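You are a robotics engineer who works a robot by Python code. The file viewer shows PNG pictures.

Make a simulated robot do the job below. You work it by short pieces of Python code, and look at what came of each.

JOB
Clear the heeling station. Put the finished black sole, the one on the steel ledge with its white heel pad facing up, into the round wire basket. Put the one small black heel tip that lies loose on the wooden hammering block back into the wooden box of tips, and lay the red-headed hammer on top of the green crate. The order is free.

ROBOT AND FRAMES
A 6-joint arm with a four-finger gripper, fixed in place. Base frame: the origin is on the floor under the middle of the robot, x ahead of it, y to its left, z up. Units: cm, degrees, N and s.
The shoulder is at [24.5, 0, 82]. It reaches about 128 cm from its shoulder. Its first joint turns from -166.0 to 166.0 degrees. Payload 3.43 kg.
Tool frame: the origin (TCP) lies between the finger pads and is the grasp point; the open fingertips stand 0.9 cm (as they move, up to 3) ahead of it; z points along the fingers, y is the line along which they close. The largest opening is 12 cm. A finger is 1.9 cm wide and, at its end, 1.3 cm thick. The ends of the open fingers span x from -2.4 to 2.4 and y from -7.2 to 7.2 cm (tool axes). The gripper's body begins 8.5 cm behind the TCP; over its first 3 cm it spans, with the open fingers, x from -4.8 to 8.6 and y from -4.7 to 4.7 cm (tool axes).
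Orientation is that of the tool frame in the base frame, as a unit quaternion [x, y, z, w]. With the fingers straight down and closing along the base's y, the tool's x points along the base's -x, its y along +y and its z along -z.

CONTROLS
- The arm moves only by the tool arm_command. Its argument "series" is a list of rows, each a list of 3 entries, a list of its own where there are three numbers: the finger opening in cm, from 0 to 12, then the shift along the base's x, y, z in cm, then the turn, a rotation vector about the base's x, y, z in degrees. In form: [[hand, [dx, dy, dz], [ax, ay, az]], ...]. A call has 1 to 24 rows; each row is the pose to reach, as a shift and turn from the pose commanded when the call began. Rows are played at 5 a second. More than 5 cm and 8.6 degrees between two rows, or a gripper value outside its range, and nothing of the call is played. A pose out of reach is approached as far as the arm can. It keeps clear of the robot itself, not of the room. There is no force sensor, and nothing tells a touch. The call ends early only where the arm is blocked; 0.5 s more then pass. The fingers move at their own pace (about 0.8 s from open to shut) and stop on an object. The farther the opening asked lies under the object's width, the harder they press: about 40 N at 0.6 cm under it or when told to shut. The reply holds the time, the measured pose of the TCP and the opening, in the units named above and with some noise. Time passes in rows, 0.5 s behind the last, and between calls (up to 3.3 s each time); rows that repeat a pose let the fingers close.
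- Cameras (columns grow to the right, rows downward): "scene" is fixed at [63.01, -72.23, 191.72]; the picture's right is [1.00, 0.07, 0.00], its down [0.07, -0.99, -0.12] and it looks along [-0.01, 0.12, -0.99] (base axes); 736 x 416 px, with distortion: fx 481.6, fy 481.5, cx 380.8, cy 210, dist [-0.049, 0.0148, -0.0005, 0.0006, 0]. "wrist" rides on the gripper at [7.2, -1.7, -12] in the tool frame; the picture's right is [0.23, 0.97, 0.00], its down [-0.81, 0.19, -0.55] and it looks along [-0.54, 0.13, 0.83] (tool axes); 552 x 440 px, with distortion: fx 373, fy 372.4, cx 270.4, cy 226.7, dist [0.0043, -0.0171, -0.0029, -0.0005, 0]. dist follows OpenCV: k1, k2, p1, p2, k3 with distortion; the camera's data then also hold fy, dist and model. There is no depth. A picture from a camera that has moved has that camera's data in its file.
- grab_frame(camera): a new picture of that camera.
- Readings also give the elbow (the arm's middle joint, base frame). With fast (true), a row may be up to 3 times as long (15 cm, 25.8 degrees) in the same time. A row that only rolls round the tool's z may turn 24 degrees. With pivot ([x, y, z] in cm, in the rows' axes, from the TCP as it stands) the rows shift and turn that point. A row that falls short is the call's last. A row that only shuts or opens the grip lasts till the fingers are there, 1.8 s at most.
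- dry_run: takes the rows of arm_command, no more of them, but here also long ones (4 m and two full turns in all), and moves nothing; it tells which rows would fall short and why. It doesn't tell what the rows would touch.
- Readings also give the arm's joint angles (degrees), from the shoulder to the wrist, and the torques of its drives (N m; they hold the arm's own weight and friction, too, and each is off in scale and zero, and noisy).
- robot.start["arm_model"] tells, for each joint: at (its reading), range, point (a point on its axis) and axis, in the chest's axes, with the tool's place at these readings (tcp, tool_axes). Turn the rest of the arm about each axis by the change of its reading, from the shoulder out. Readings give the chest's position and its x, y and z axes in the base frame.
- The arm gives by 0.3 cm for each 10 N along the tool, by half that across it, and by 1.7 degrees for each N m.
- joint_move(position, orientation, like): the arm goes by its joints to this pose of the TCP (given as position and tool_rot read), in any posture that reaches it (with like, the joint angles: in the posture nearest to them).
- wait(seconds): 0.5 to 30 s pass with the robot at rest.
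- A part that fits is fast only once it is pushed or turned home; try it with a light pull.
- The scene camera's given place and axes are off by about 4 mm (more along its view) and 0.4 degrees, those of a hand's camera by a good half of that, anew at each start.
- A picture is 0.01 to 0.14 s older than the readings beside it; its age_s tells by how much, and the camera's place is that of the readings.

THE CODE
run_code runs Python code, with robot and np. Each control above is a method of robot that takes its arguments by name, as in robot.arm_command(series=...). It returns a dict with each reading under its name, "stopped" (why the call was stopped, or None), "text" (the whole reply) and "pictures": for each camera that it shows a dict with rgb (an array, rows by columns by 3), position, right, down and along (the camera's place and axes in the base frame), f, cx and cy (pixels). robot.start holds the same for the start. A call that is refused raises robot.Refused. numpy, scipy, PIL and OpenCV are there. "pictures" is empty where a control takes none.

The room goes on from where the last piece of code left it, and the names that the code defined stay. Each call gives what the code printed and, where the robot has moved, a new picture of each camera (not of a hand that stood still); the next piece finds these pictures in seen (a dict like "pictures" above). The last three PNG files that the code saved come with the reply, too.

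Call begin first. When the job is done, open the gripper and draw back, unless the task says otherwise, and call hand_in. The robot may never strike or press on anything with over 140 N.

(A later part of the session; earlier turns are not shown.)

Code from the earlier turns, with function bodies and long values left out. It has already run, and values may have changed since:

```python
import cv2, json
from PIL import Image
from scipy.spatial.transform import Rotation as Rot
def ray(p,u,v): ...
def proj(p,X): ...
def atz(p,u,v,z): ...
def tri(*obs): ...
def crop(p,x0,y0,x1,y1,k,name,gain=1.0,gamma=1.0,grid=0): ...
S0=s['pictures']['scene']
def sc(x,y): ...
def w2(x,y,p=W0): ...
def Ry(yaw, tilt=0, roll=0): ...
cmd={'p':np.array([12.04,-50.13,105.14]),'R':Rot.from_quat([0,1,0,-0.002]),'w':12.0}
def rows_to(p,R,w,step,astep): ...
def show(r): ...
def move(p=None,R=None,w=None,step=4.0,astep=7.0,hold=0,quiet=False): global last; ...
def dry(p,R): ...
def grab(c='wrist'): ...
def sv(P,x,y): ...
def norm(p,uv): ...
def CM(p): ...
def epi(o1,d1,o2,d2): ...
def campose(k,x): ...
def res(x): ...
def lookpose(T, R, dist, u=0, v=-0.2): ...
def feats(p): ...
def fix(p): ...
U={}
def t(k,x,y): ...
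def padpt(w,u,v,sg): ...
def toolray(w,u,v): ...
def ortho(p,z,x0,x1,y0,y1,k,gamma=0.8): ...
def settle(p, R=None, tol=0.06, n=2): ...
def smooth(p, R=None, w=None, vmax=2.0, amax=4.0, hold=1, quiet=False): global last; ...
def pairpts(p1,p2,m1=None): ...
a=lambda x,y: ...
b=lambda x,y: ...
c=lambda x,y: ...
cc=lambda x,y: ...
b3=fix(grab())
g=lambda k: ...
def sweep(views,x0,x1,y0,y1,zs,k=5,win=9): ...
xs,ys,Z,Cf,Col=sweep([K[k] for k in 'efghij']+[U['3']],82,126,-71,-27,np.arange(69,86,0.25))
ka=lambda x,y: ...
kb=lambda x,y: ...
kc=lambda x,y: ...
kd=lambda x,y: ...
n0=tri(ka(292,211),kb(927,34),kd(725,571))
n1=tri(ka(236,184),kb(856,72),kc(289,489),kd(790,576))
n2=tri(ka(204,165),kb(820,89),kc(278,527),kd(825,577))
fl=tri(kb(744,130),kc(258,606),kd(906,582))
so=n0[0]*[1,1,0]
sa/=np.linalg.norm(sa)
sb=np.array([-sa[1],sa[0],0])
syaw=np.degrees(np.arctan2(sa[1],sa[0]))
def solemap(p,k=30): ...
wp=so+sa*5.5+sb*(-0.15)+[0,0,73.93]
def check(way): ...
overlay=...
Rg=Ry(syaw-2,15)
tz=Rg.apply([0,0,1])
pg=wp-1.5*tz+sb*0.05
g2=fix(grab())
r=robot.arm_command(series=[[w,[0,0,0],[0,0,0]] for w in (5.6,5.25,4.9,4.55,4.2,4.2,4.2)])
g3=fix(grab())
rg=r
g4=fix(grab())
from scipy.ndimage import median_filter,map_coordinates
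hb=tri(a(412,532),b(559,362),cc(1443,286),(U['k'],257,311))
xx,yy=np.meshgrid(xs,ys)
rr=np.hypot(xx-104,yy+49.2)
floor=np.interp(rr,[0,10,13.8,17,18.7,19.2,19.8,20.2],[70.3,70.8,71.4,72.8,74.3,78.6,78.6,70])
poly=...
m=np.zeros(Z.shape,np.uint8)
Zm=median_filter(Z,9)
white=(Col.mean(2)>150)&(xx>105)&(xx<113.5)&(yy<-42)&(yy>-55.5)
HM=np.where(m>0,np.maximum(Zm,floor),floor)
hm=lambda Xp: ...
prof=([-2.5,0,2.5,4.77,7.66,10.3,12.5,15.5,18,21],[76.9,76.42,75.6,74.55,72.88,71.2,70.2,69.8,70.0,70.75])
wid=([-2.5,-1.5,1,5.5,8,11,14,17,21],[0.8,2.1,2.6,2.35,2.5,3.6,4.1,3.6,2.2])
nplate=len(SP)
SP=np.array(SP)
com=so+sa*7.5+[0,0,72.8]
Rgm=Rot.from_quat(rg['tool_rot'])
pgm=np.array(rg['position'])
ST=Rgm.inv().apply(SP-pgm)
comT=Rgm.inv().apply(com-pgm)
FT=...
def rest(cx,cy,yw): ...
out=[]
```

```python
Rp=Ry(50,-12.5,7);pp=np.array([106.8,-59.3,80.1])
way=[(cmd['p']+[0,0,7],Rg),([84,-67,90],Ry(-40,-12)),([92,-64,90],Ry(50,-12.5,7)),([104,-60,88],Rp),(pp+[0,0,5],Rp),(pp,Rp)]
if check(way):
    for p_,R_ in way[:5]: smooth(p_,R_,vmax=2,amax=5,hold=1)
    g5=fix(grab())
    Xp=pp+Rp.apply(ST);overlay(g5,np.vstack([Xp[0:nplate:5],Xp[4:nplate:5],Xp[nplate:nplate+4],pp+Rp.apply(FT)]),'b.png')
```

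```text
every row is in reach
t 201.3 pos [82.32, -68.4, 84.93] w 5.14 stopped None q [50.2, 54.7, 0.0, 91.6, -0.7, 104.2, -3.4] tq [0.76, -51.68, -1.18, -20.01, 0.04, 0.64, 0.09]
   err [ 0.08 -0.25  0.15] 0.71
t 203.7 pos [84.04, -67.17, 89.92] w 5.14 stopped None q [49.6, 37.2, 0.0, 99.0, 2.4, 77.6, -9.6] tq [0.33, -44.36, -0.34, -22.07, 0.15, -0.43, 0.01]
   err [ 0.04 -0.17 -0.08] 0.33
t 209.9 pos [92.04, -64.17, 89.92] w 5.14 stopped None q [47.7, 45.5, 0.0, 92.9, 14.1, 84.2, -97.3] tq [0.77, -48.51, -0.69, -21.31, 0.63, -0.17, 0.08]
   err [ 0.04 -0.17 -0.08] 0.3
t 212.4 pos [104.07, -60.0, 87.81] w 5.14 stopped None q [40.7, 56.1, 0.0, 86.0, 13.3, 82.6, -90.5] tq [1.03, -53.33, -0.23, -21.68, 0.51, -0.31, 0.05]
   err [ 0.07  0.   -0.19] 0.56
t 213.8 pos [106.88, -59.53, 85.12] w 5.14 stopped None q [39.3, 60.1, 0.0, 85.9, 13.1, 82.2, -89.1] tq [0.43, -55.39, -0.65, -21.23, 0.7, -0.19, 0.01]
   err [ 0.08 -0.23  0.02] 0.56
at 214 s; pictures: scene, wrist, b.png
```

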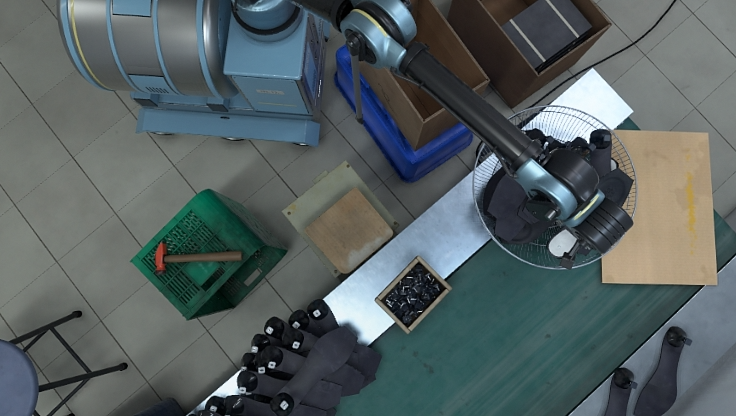

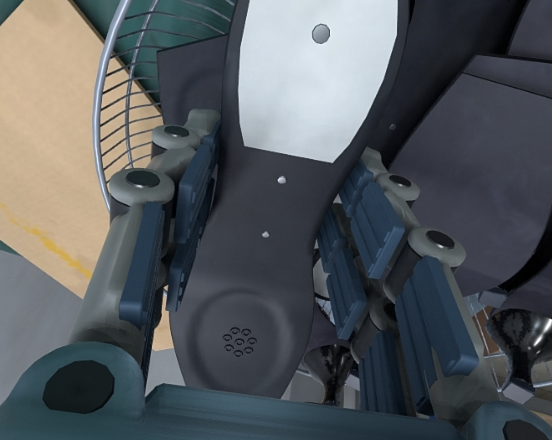

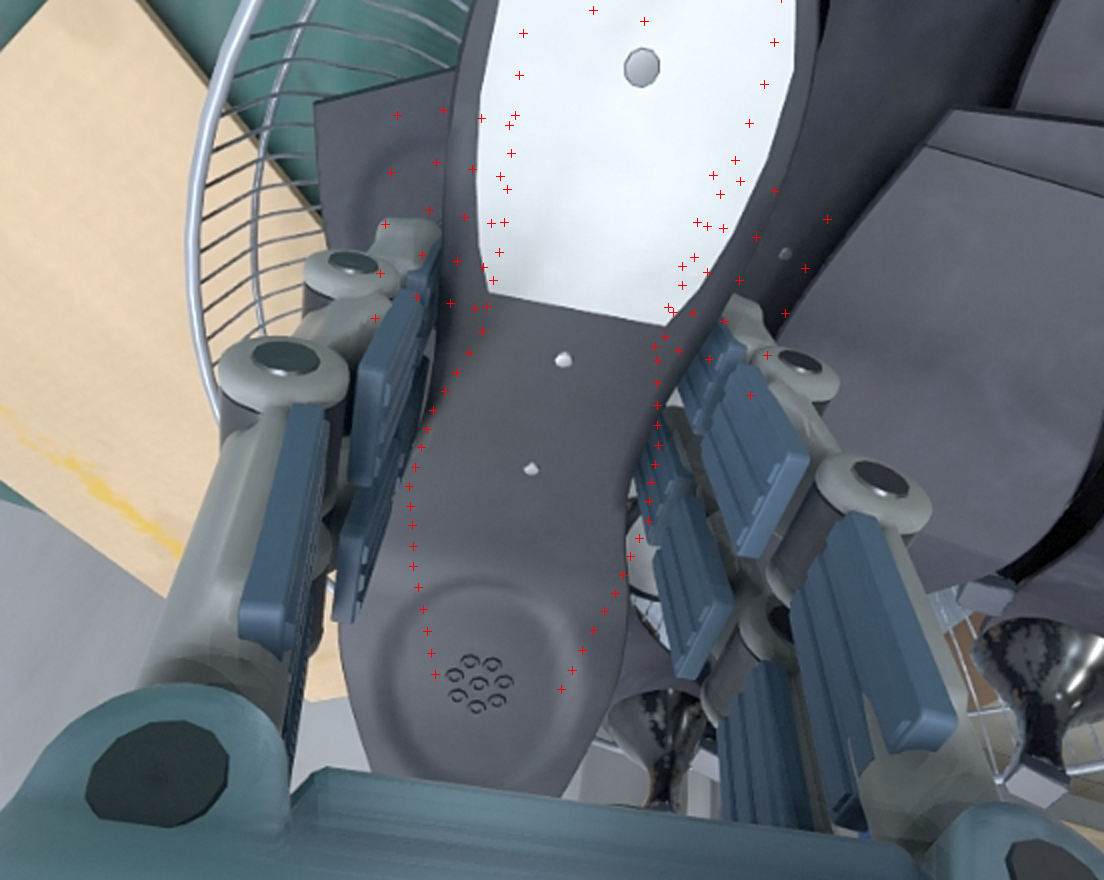

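```python
tmpl=cv2.cvtColor(g5['rgb'],cv2.COLOR_RGB2GRAY)[322:362,220:260]
def flower(p):
    c=cv2.matchTemplate(cv2.cvtColor(p['rgb'],cv2.COLOR_RGB2GRAY)[290:400,190:290],tmpl,cv2.TM_CCOEFF_NORMED);i,j=np.unravel_index(c.argmax(),c.shape);return j-30,i-32
hs=[]
smooth(pp+[0,0.15,2],vmax=0.8,hold=2);h=fix(grab());hs.append(h);print(flower(h))
for dz in (1.3,0.8,0.4,0.1):
    r=move(pp+[0,0.15,dz],step=0.3,hold=2);h=fix(grab());hs.append(h);fo=flower(h);print(fo)
    if max(abs(fo[0]),abs(fo[1]))>1 or r['position'][2]-cmd['p'][2]>0.3: break
Image.fromarray(np.hstack([(255*(h['rgb']/255)**0.75).astype(np.uint8) for h in (hs[0],hs[-2],hs[-1])])).save('a.png')
```

```text
t 215.5 pos [106.69, -59.22, 81.95] w 5.14 stopped None q [39.2, 59.5, 0.0, 90.4, 13.1, 82.2, -89.0] tq [0.35, -53.65, -0.28, -21.74, 0.42, -0.19, -0.02]
   err [-0.11 -0.07 -0.15] 0.38
(np.int64(0), np.int64(0))
t 216.6 pos [106.96, -59.33, 81.39] w 5.14 stopped None q [39.2, 59.8, 0.0, 91.0, 13.1, 82.2, -88.9] tq [0.2, -53.99, -1.33, -21.69, 0.47, -0.32, 0.06]
   err [ 0.16 -0.18 -0.01] 0.42
(np.int64(0), np.int64(0))
t 217.5 pos [106.97, -59.43, 80.87] w 5.07 stopped None q [39.2, 59.9, 0.0, 91.5, 13.1, 82.2, -88.9] tq [0.22, -54.05, -0.75, -22.14, 0.59, -0.31, -0.01]
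   err [ 0.17 -0.28 -0.03] 0.42
(np.int64(0), np.int64(0))
t 218.4 pos [106.81, -59.34, 80.46] w 5.07 stopped None q [39.2, 59.8, 0.0, 92.1, 13.1, 82.2, -89.0] tq [-0.07, -53.63, -0.64, -22.74, 0.48, -0.25, 0.01]
   err [ 0.01 -0.19 -0.04] 0.51
(np.int64(0), np.int64(0))
t 219.3 pos [106.87, -59.29, 80.2] w 5.07 stopped None q [39.2, 59.7, 0.0, 92.6, 13.0, 82.0, -88.9] tq [0.68, -53.11, -0.86, -21.55, 0.44, -0.25, -0.09]
   err [ 0.07 -0.14  0.  ] 0.56
(np.int64(0), np.int64(0))
at 219 s; pictures: scene, wrist, a.png
```

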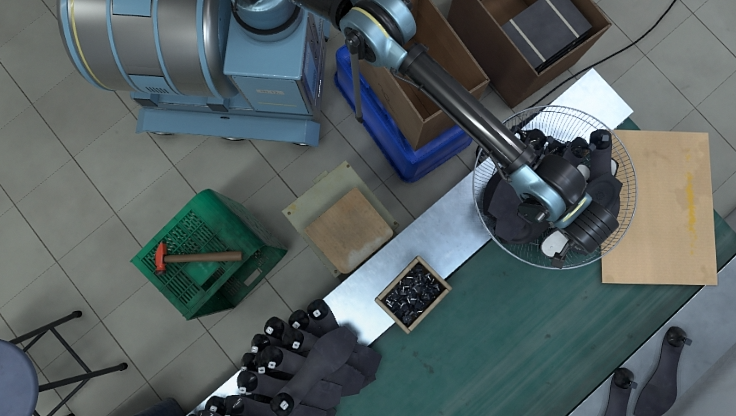

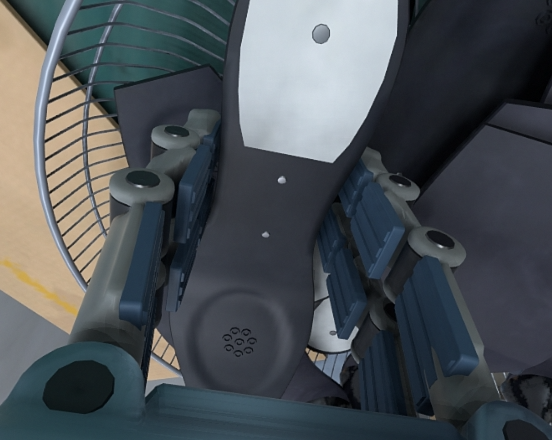

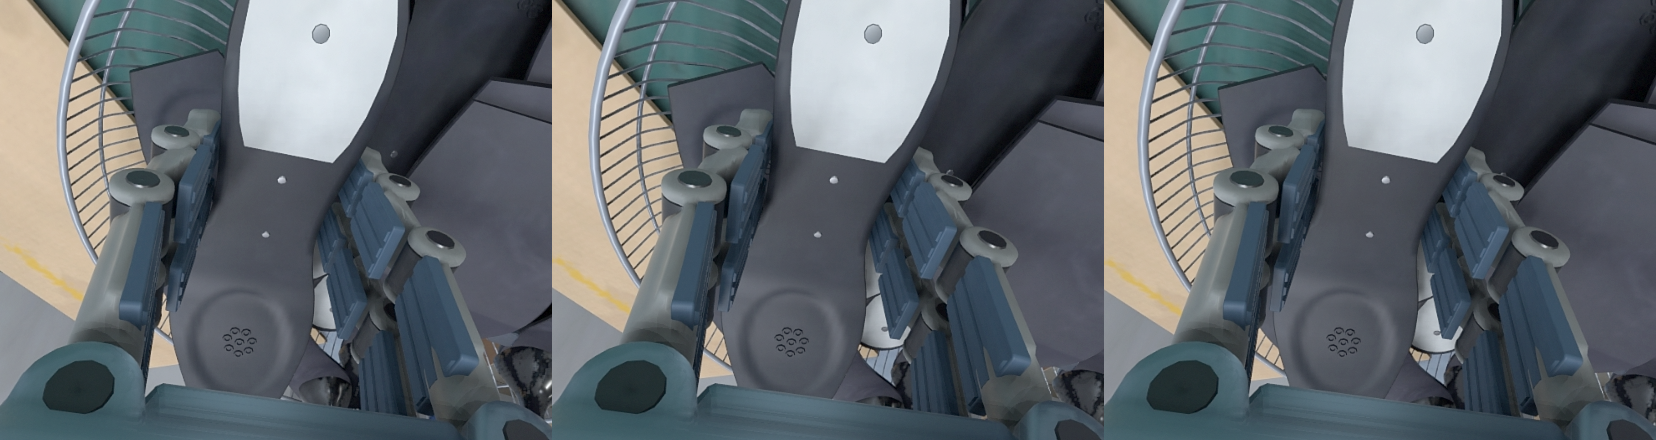

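```python
r=move(pp+[0,0.15,-0.12],step=0.3,hold=2);h1=fix(grab());print(flower(h1))
r=robot.arm_command(series=[[w,[0,0,0],[0,0,0]] for w in (4.7,5.1,5.45,5.8,6.2,6.2,6.2,6.2)]);cmd['w']=6.2;last=r;show(r)
h2=fix(grab());print(flower(h2))
Image.fromarray(np.hstack([(255*(h['rgb']/255)**0.75).astype(np.uint8) for h in (h1,h2)])).resize((1656,660),Image.LANCZOS).save('a.png')
```

```text
t 220.0 pos [106.94, -59.3, 79.97] w 5.07 stopped None q [39.2, 59.6, 0.0, 93.0, 12.9, 81.9, -89.0] tq [-0.39, -54.55, -1.9, -20.94, 0.4, -0.3, 0.04]
   err [ 0.14 -0.15 -0.01] 0.5
(np.int64(0), np.int64(0))
t 222.2 pos [106.97, -59.31, 79.99] w 6.15 stopped None q [39.1, 59.7, 0.0, 92.9, 12.8, 82.0, -88.9] tq [0.52, -53.79, -1.24, -21.1, 0.52, -0.42, -0.04]
(np.int64(-3), np.int64(-7))
at 222 s; pictures: scene, wrist, a.png
```

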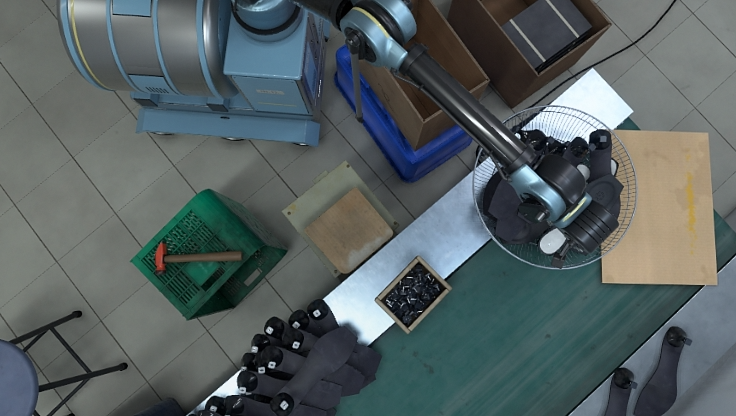

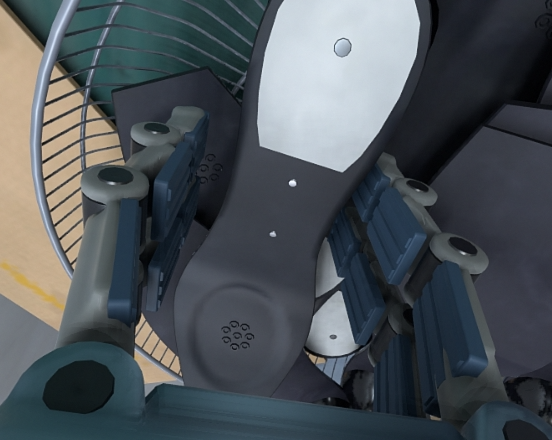

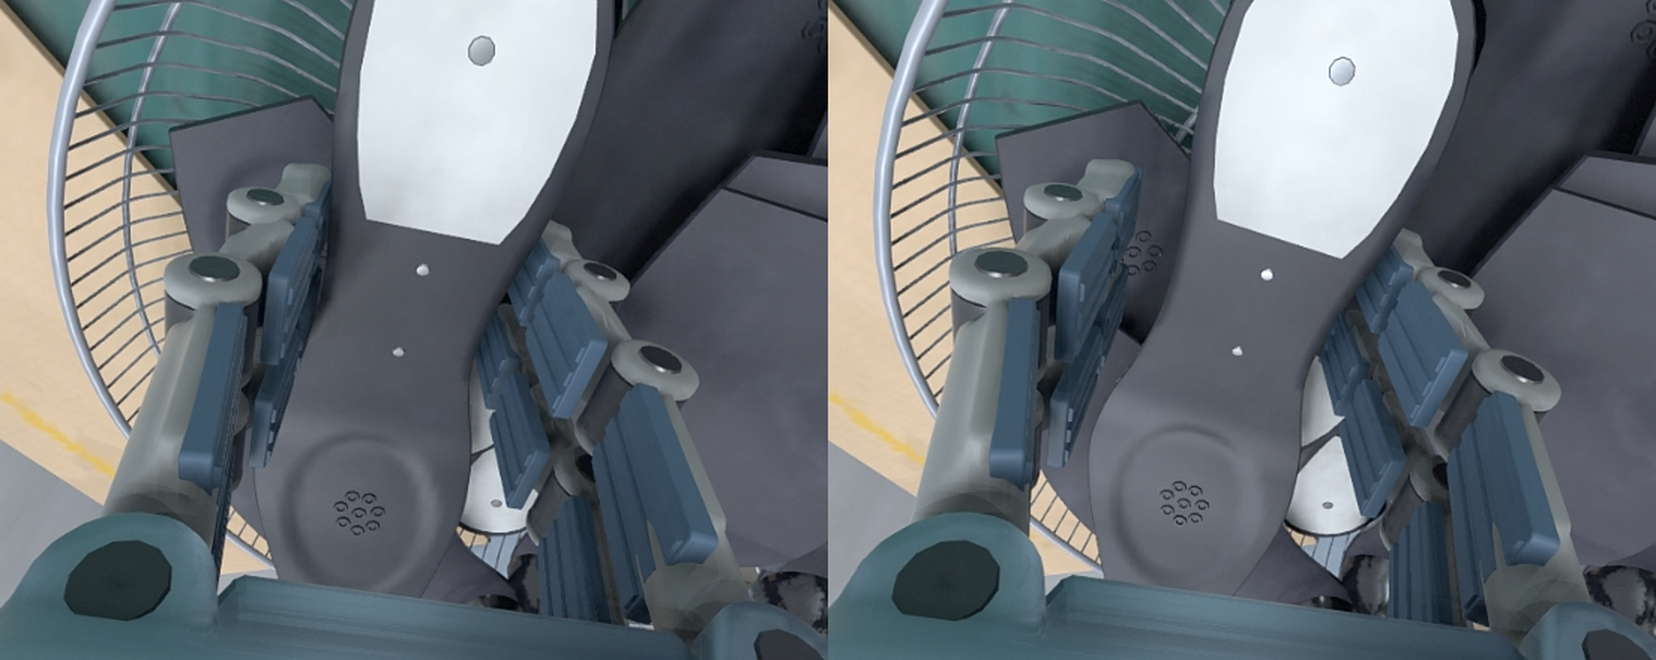

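```python
tz=Rp.apply([0,0,1])
move(w=6.9,hold=3);h3=fix(grab())
way=[(cmd['p']-3.5*tz,Rp),(cmd['p']-9*tz,Rp),([96,-56,98],Ry(50,-5,3))]
if check(way):
    smooth(*way[0],vmax=0.6,hold=1);h4=fix(grab())
    smooth(*way[1],vmax=1.5,hold=1);h5=fix(grab())
    smooth(*way[2],w=12,vmax=3,hold=2);h6=fix(grab())
    Image.fromarray(np.vstack([np.hstack([(255*(h['rgb']/255)**0.75).astype(np.uint8) for h in hh]) for hh in((h3,h4),(h5,h6))])).save('a.png')
```

```text
t 223.4 pos [106.96, -59.32, 79.95] w 6.86 stopped None q [39.1, 59.8, 0.0, 92.9, 12.7, 82.0, -88.9] tq [0.24, -53.82, -1.02, -20.51, 0.4, -0.37, -0.01]
   err [ 0.16 -0.17 -0.03] 0.57
every row is in reach
t 225.8 pos [106.08, -59.58, 83.34] w 6.86 stopped None q [39.6, 58.5, 0.0, 89.7, 12.8, 82.1, -89.3] tq [0.05, -53.48, -0.42, -20.54, 0.41, -0.36, -0.04]
   err [ 0.09 -0.13 -0.03] 0.4
t 227.2 pos [104.94, -59.94, 88.59] w 6.86 stopped None q [40.2, 57.4, 0.0, 83.9, 12.9, 82.3, -90.0] tq [0.11, -52.84, -0.54, -20.78, 0.45, -0.32, 0.14]
   err [ 0.22 -0.01 -0.11] 0.4
t 229.1 pos [96.15, -56.23, 97.88] w 11.99 stopped None q [40.1, 43.9, 0.0, 82.9, 5.6, 86.2, -90.0] tq [-0.09, -46.47, -1.14, -20.67, 0.11, -0.09, 0.01]
   err [ 0.15 -0.23 -0.12] 0.29
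at 229 s; pictures: scene, wrist, a.png
```

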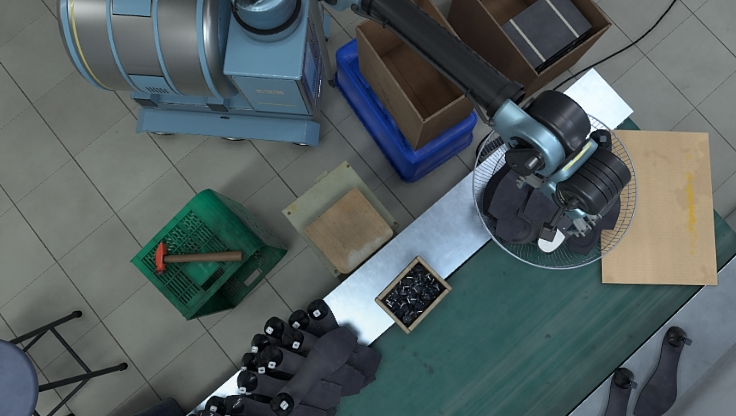

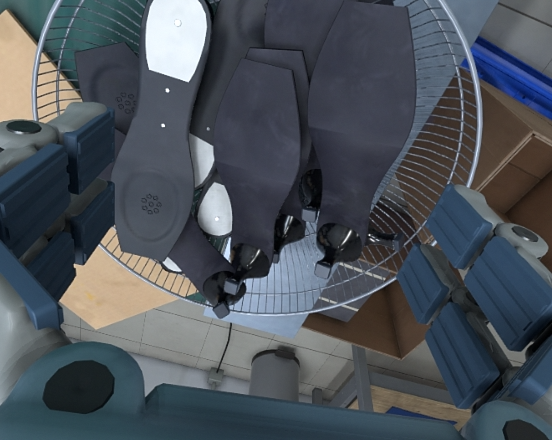

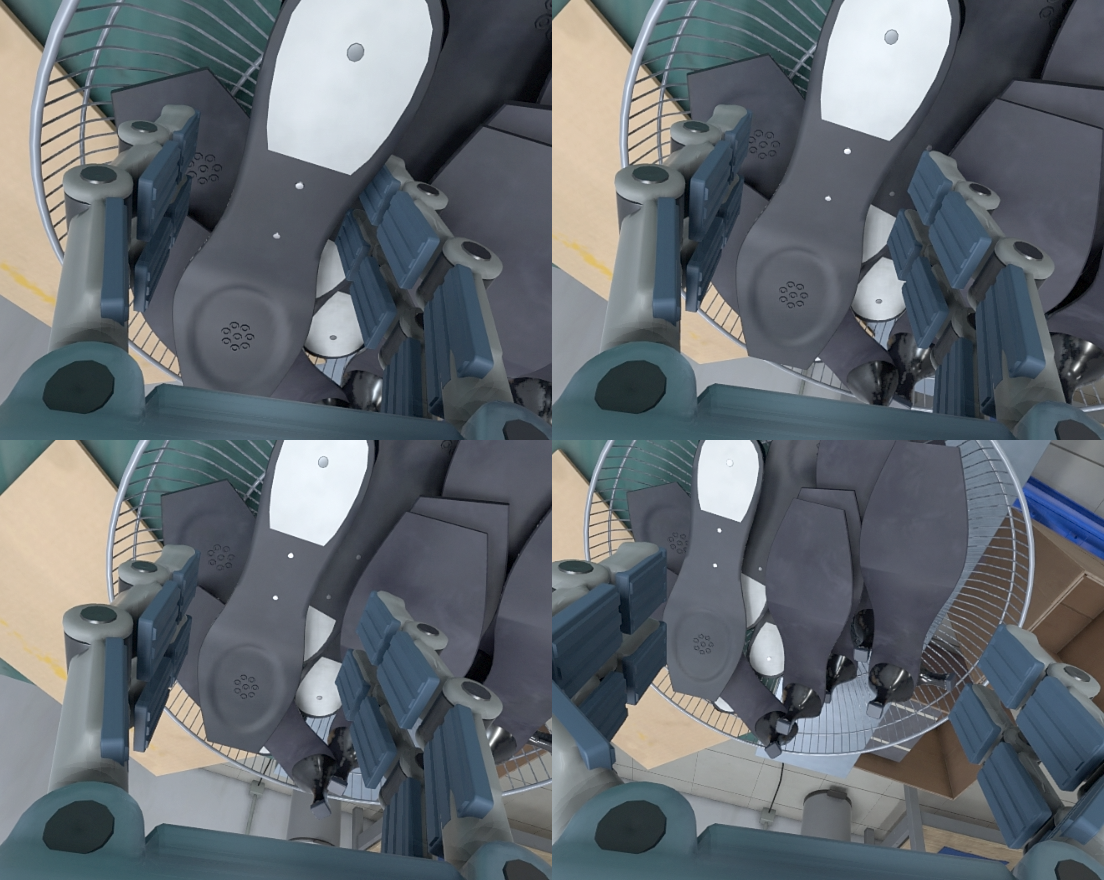

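```python
print('nail',tri((h3,355,52),(h5,323,22),(h6,178,23)),'waist',tri((h3,276,236),(h5,275,157),(h6,163,125)),'flower',tri((h3,237,336),(h5,246,246),(h6,151,204)))
way=[([80,-62,100],Ry(0)),([64,-72,90],Ry(-30)),([45,-55,105],Ry(0)),([12,-50,105],Ry(0))]
if check(way):
    smooth(*way[0],vmax=3.5,amax=6,quiet=True);f0=fix(grab())
    smooth(*way[1],vmax=3.5,amax=6,quiet=True);f1=fix(grab())
    smooth(*way[2],vmax=4,amax=6,quiet=True);smooth(*way[3],vmax=4,amax=6)
    robot.wait(seconds=3);Se=grab('scene')
    crop(Se,100,90,660,350,3,'a.png',gamma=0.85)
    Image.fromarray(np.hstack([(255*(h['rgb']/255)**0.75).astype(np.uint8) for h in (f0,f1)])).resize((1656,660),Image.LANCZOS).save('b.png')
    d=np.abs(Se['rgb'].astype(int)-S0['rgb'].astype(int)).max(2);Image.fromarray(np.clip(d*4,0,255).astype(np.uint8)).resize((1472,832)).save('c.png')
```

```text
nail (array([102.62, -62.72,  77.55]), [0.05, 0.07, 0.05]) waist (array([108.5 , -56.79,  78.08]), [0.07, 0.1, 0.1]) flower (array([114.19, -50.84,  79.04]), [0.06, 0.1, 0.08])
every row is in reach
t 241.4 pos [12.0, -50.08, 105.03] w 11.99 stopped None q [106.0, -2.5, 0.0, 93.1, 1.1, 90.0, -105.6] tq [-0.23, -17.82, -0.2, -20.47, -0.11, -0.03, 0.01]
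   err [ 0.   -0.08  0.03] 0.34
at 244 s; pictures: scene, wrist, a.png, b.png, c.png
```

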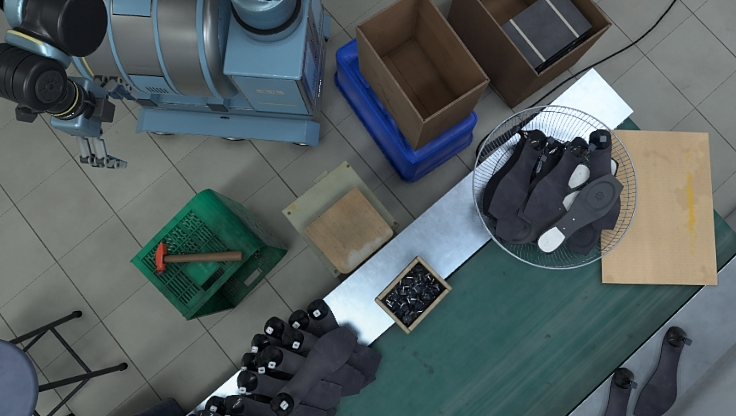

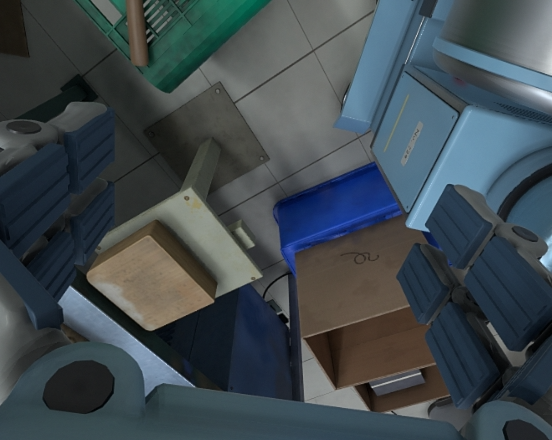

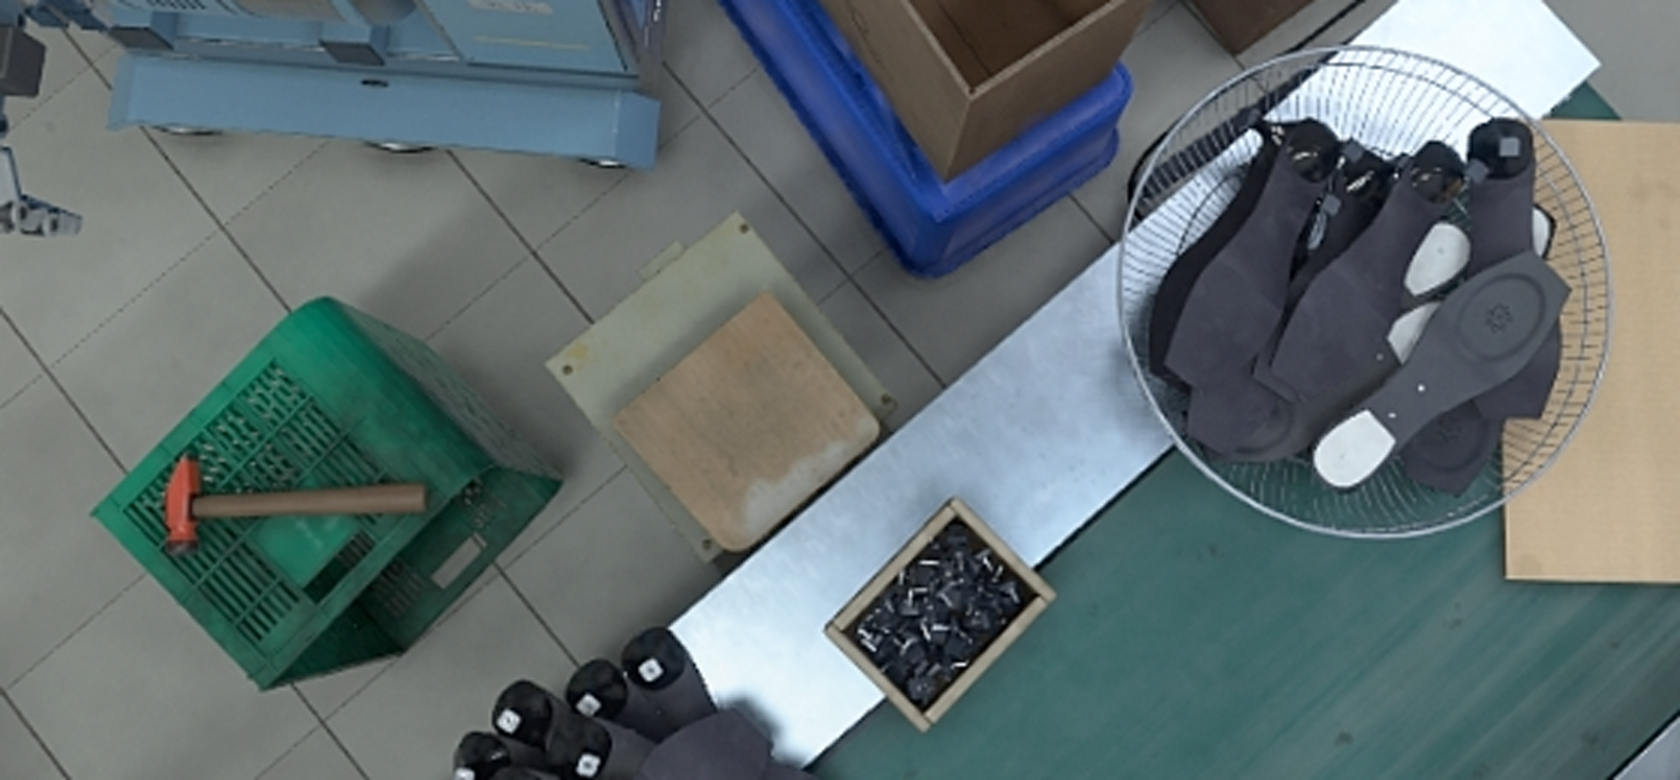

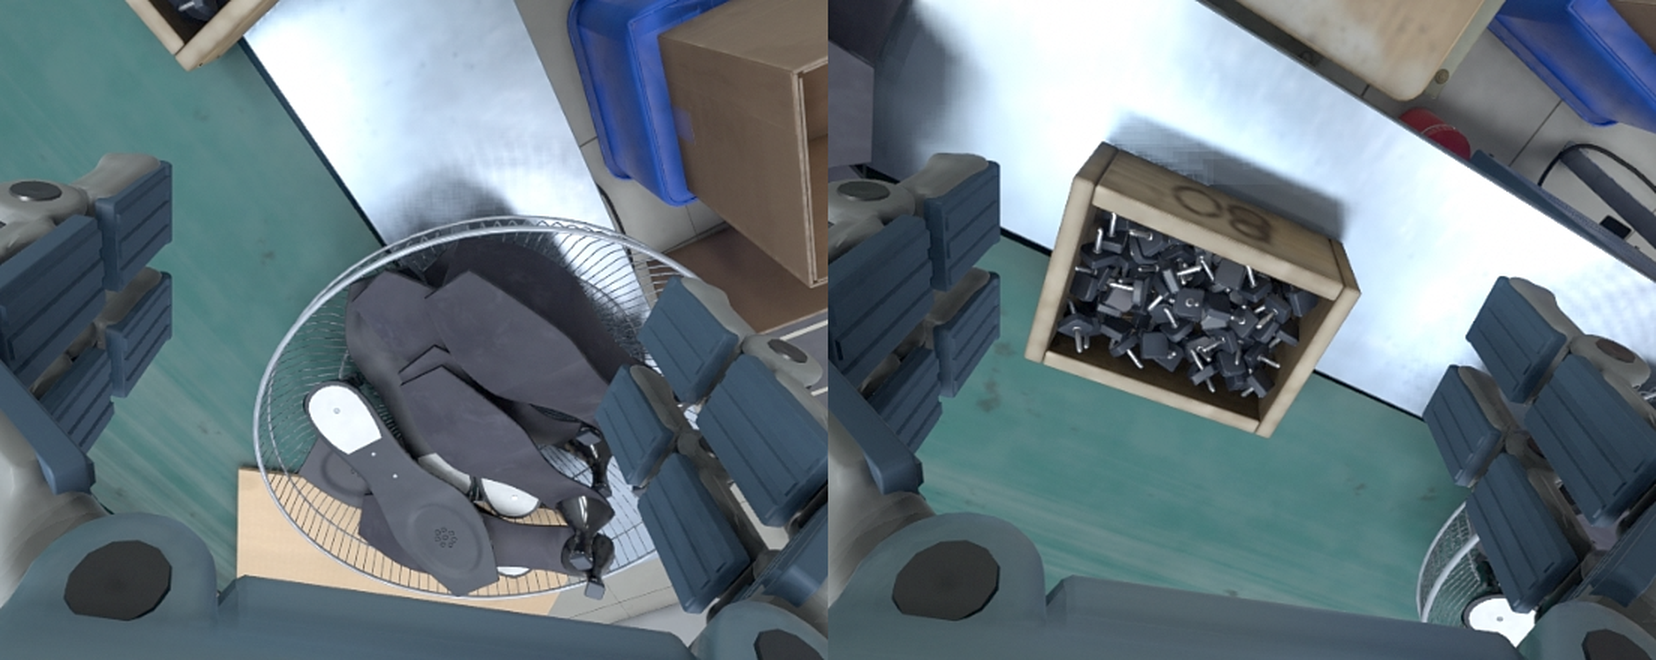

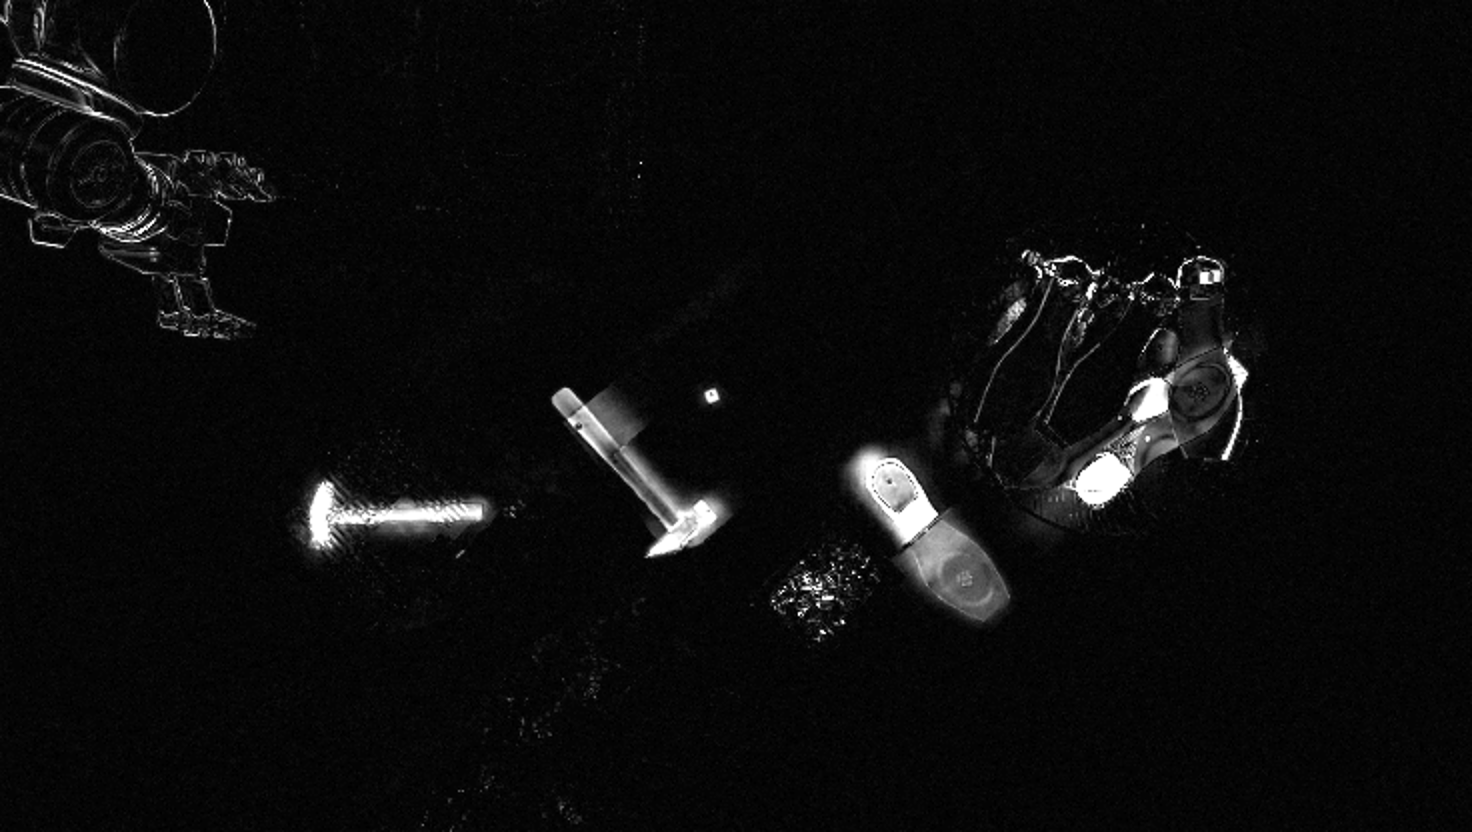

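```python
print('tip ring',tri((b3,271,95.3),(f1,(1192-828)/1.5-.2,302/1.5-.2)),'rim 76.4')
print('neighbour heel before/after',atz(S0,606.5,138,83).round(1),atz(Se,602.7,138.7,83).round(1))
print('neighbour toe before/after',atz(S0,610.5,229,76).round(1),atz(Se,613,229,76).round(1))
```

```text
tip ring (array([ 70.88, -76.89,  75.26]), [0.11, 0.11]) rim 76.4
neighbour heel before/after [113.5 -38.1  83. ] [112.6 -38.4  83. ]
neighbour toe before/after [118.1 -58.6  76. ] [118.7 -58.6  76. ]
at 244 s; pictures: none, as the robot has not moved
```

Request:
hand_in()

```text
Handed in.
```

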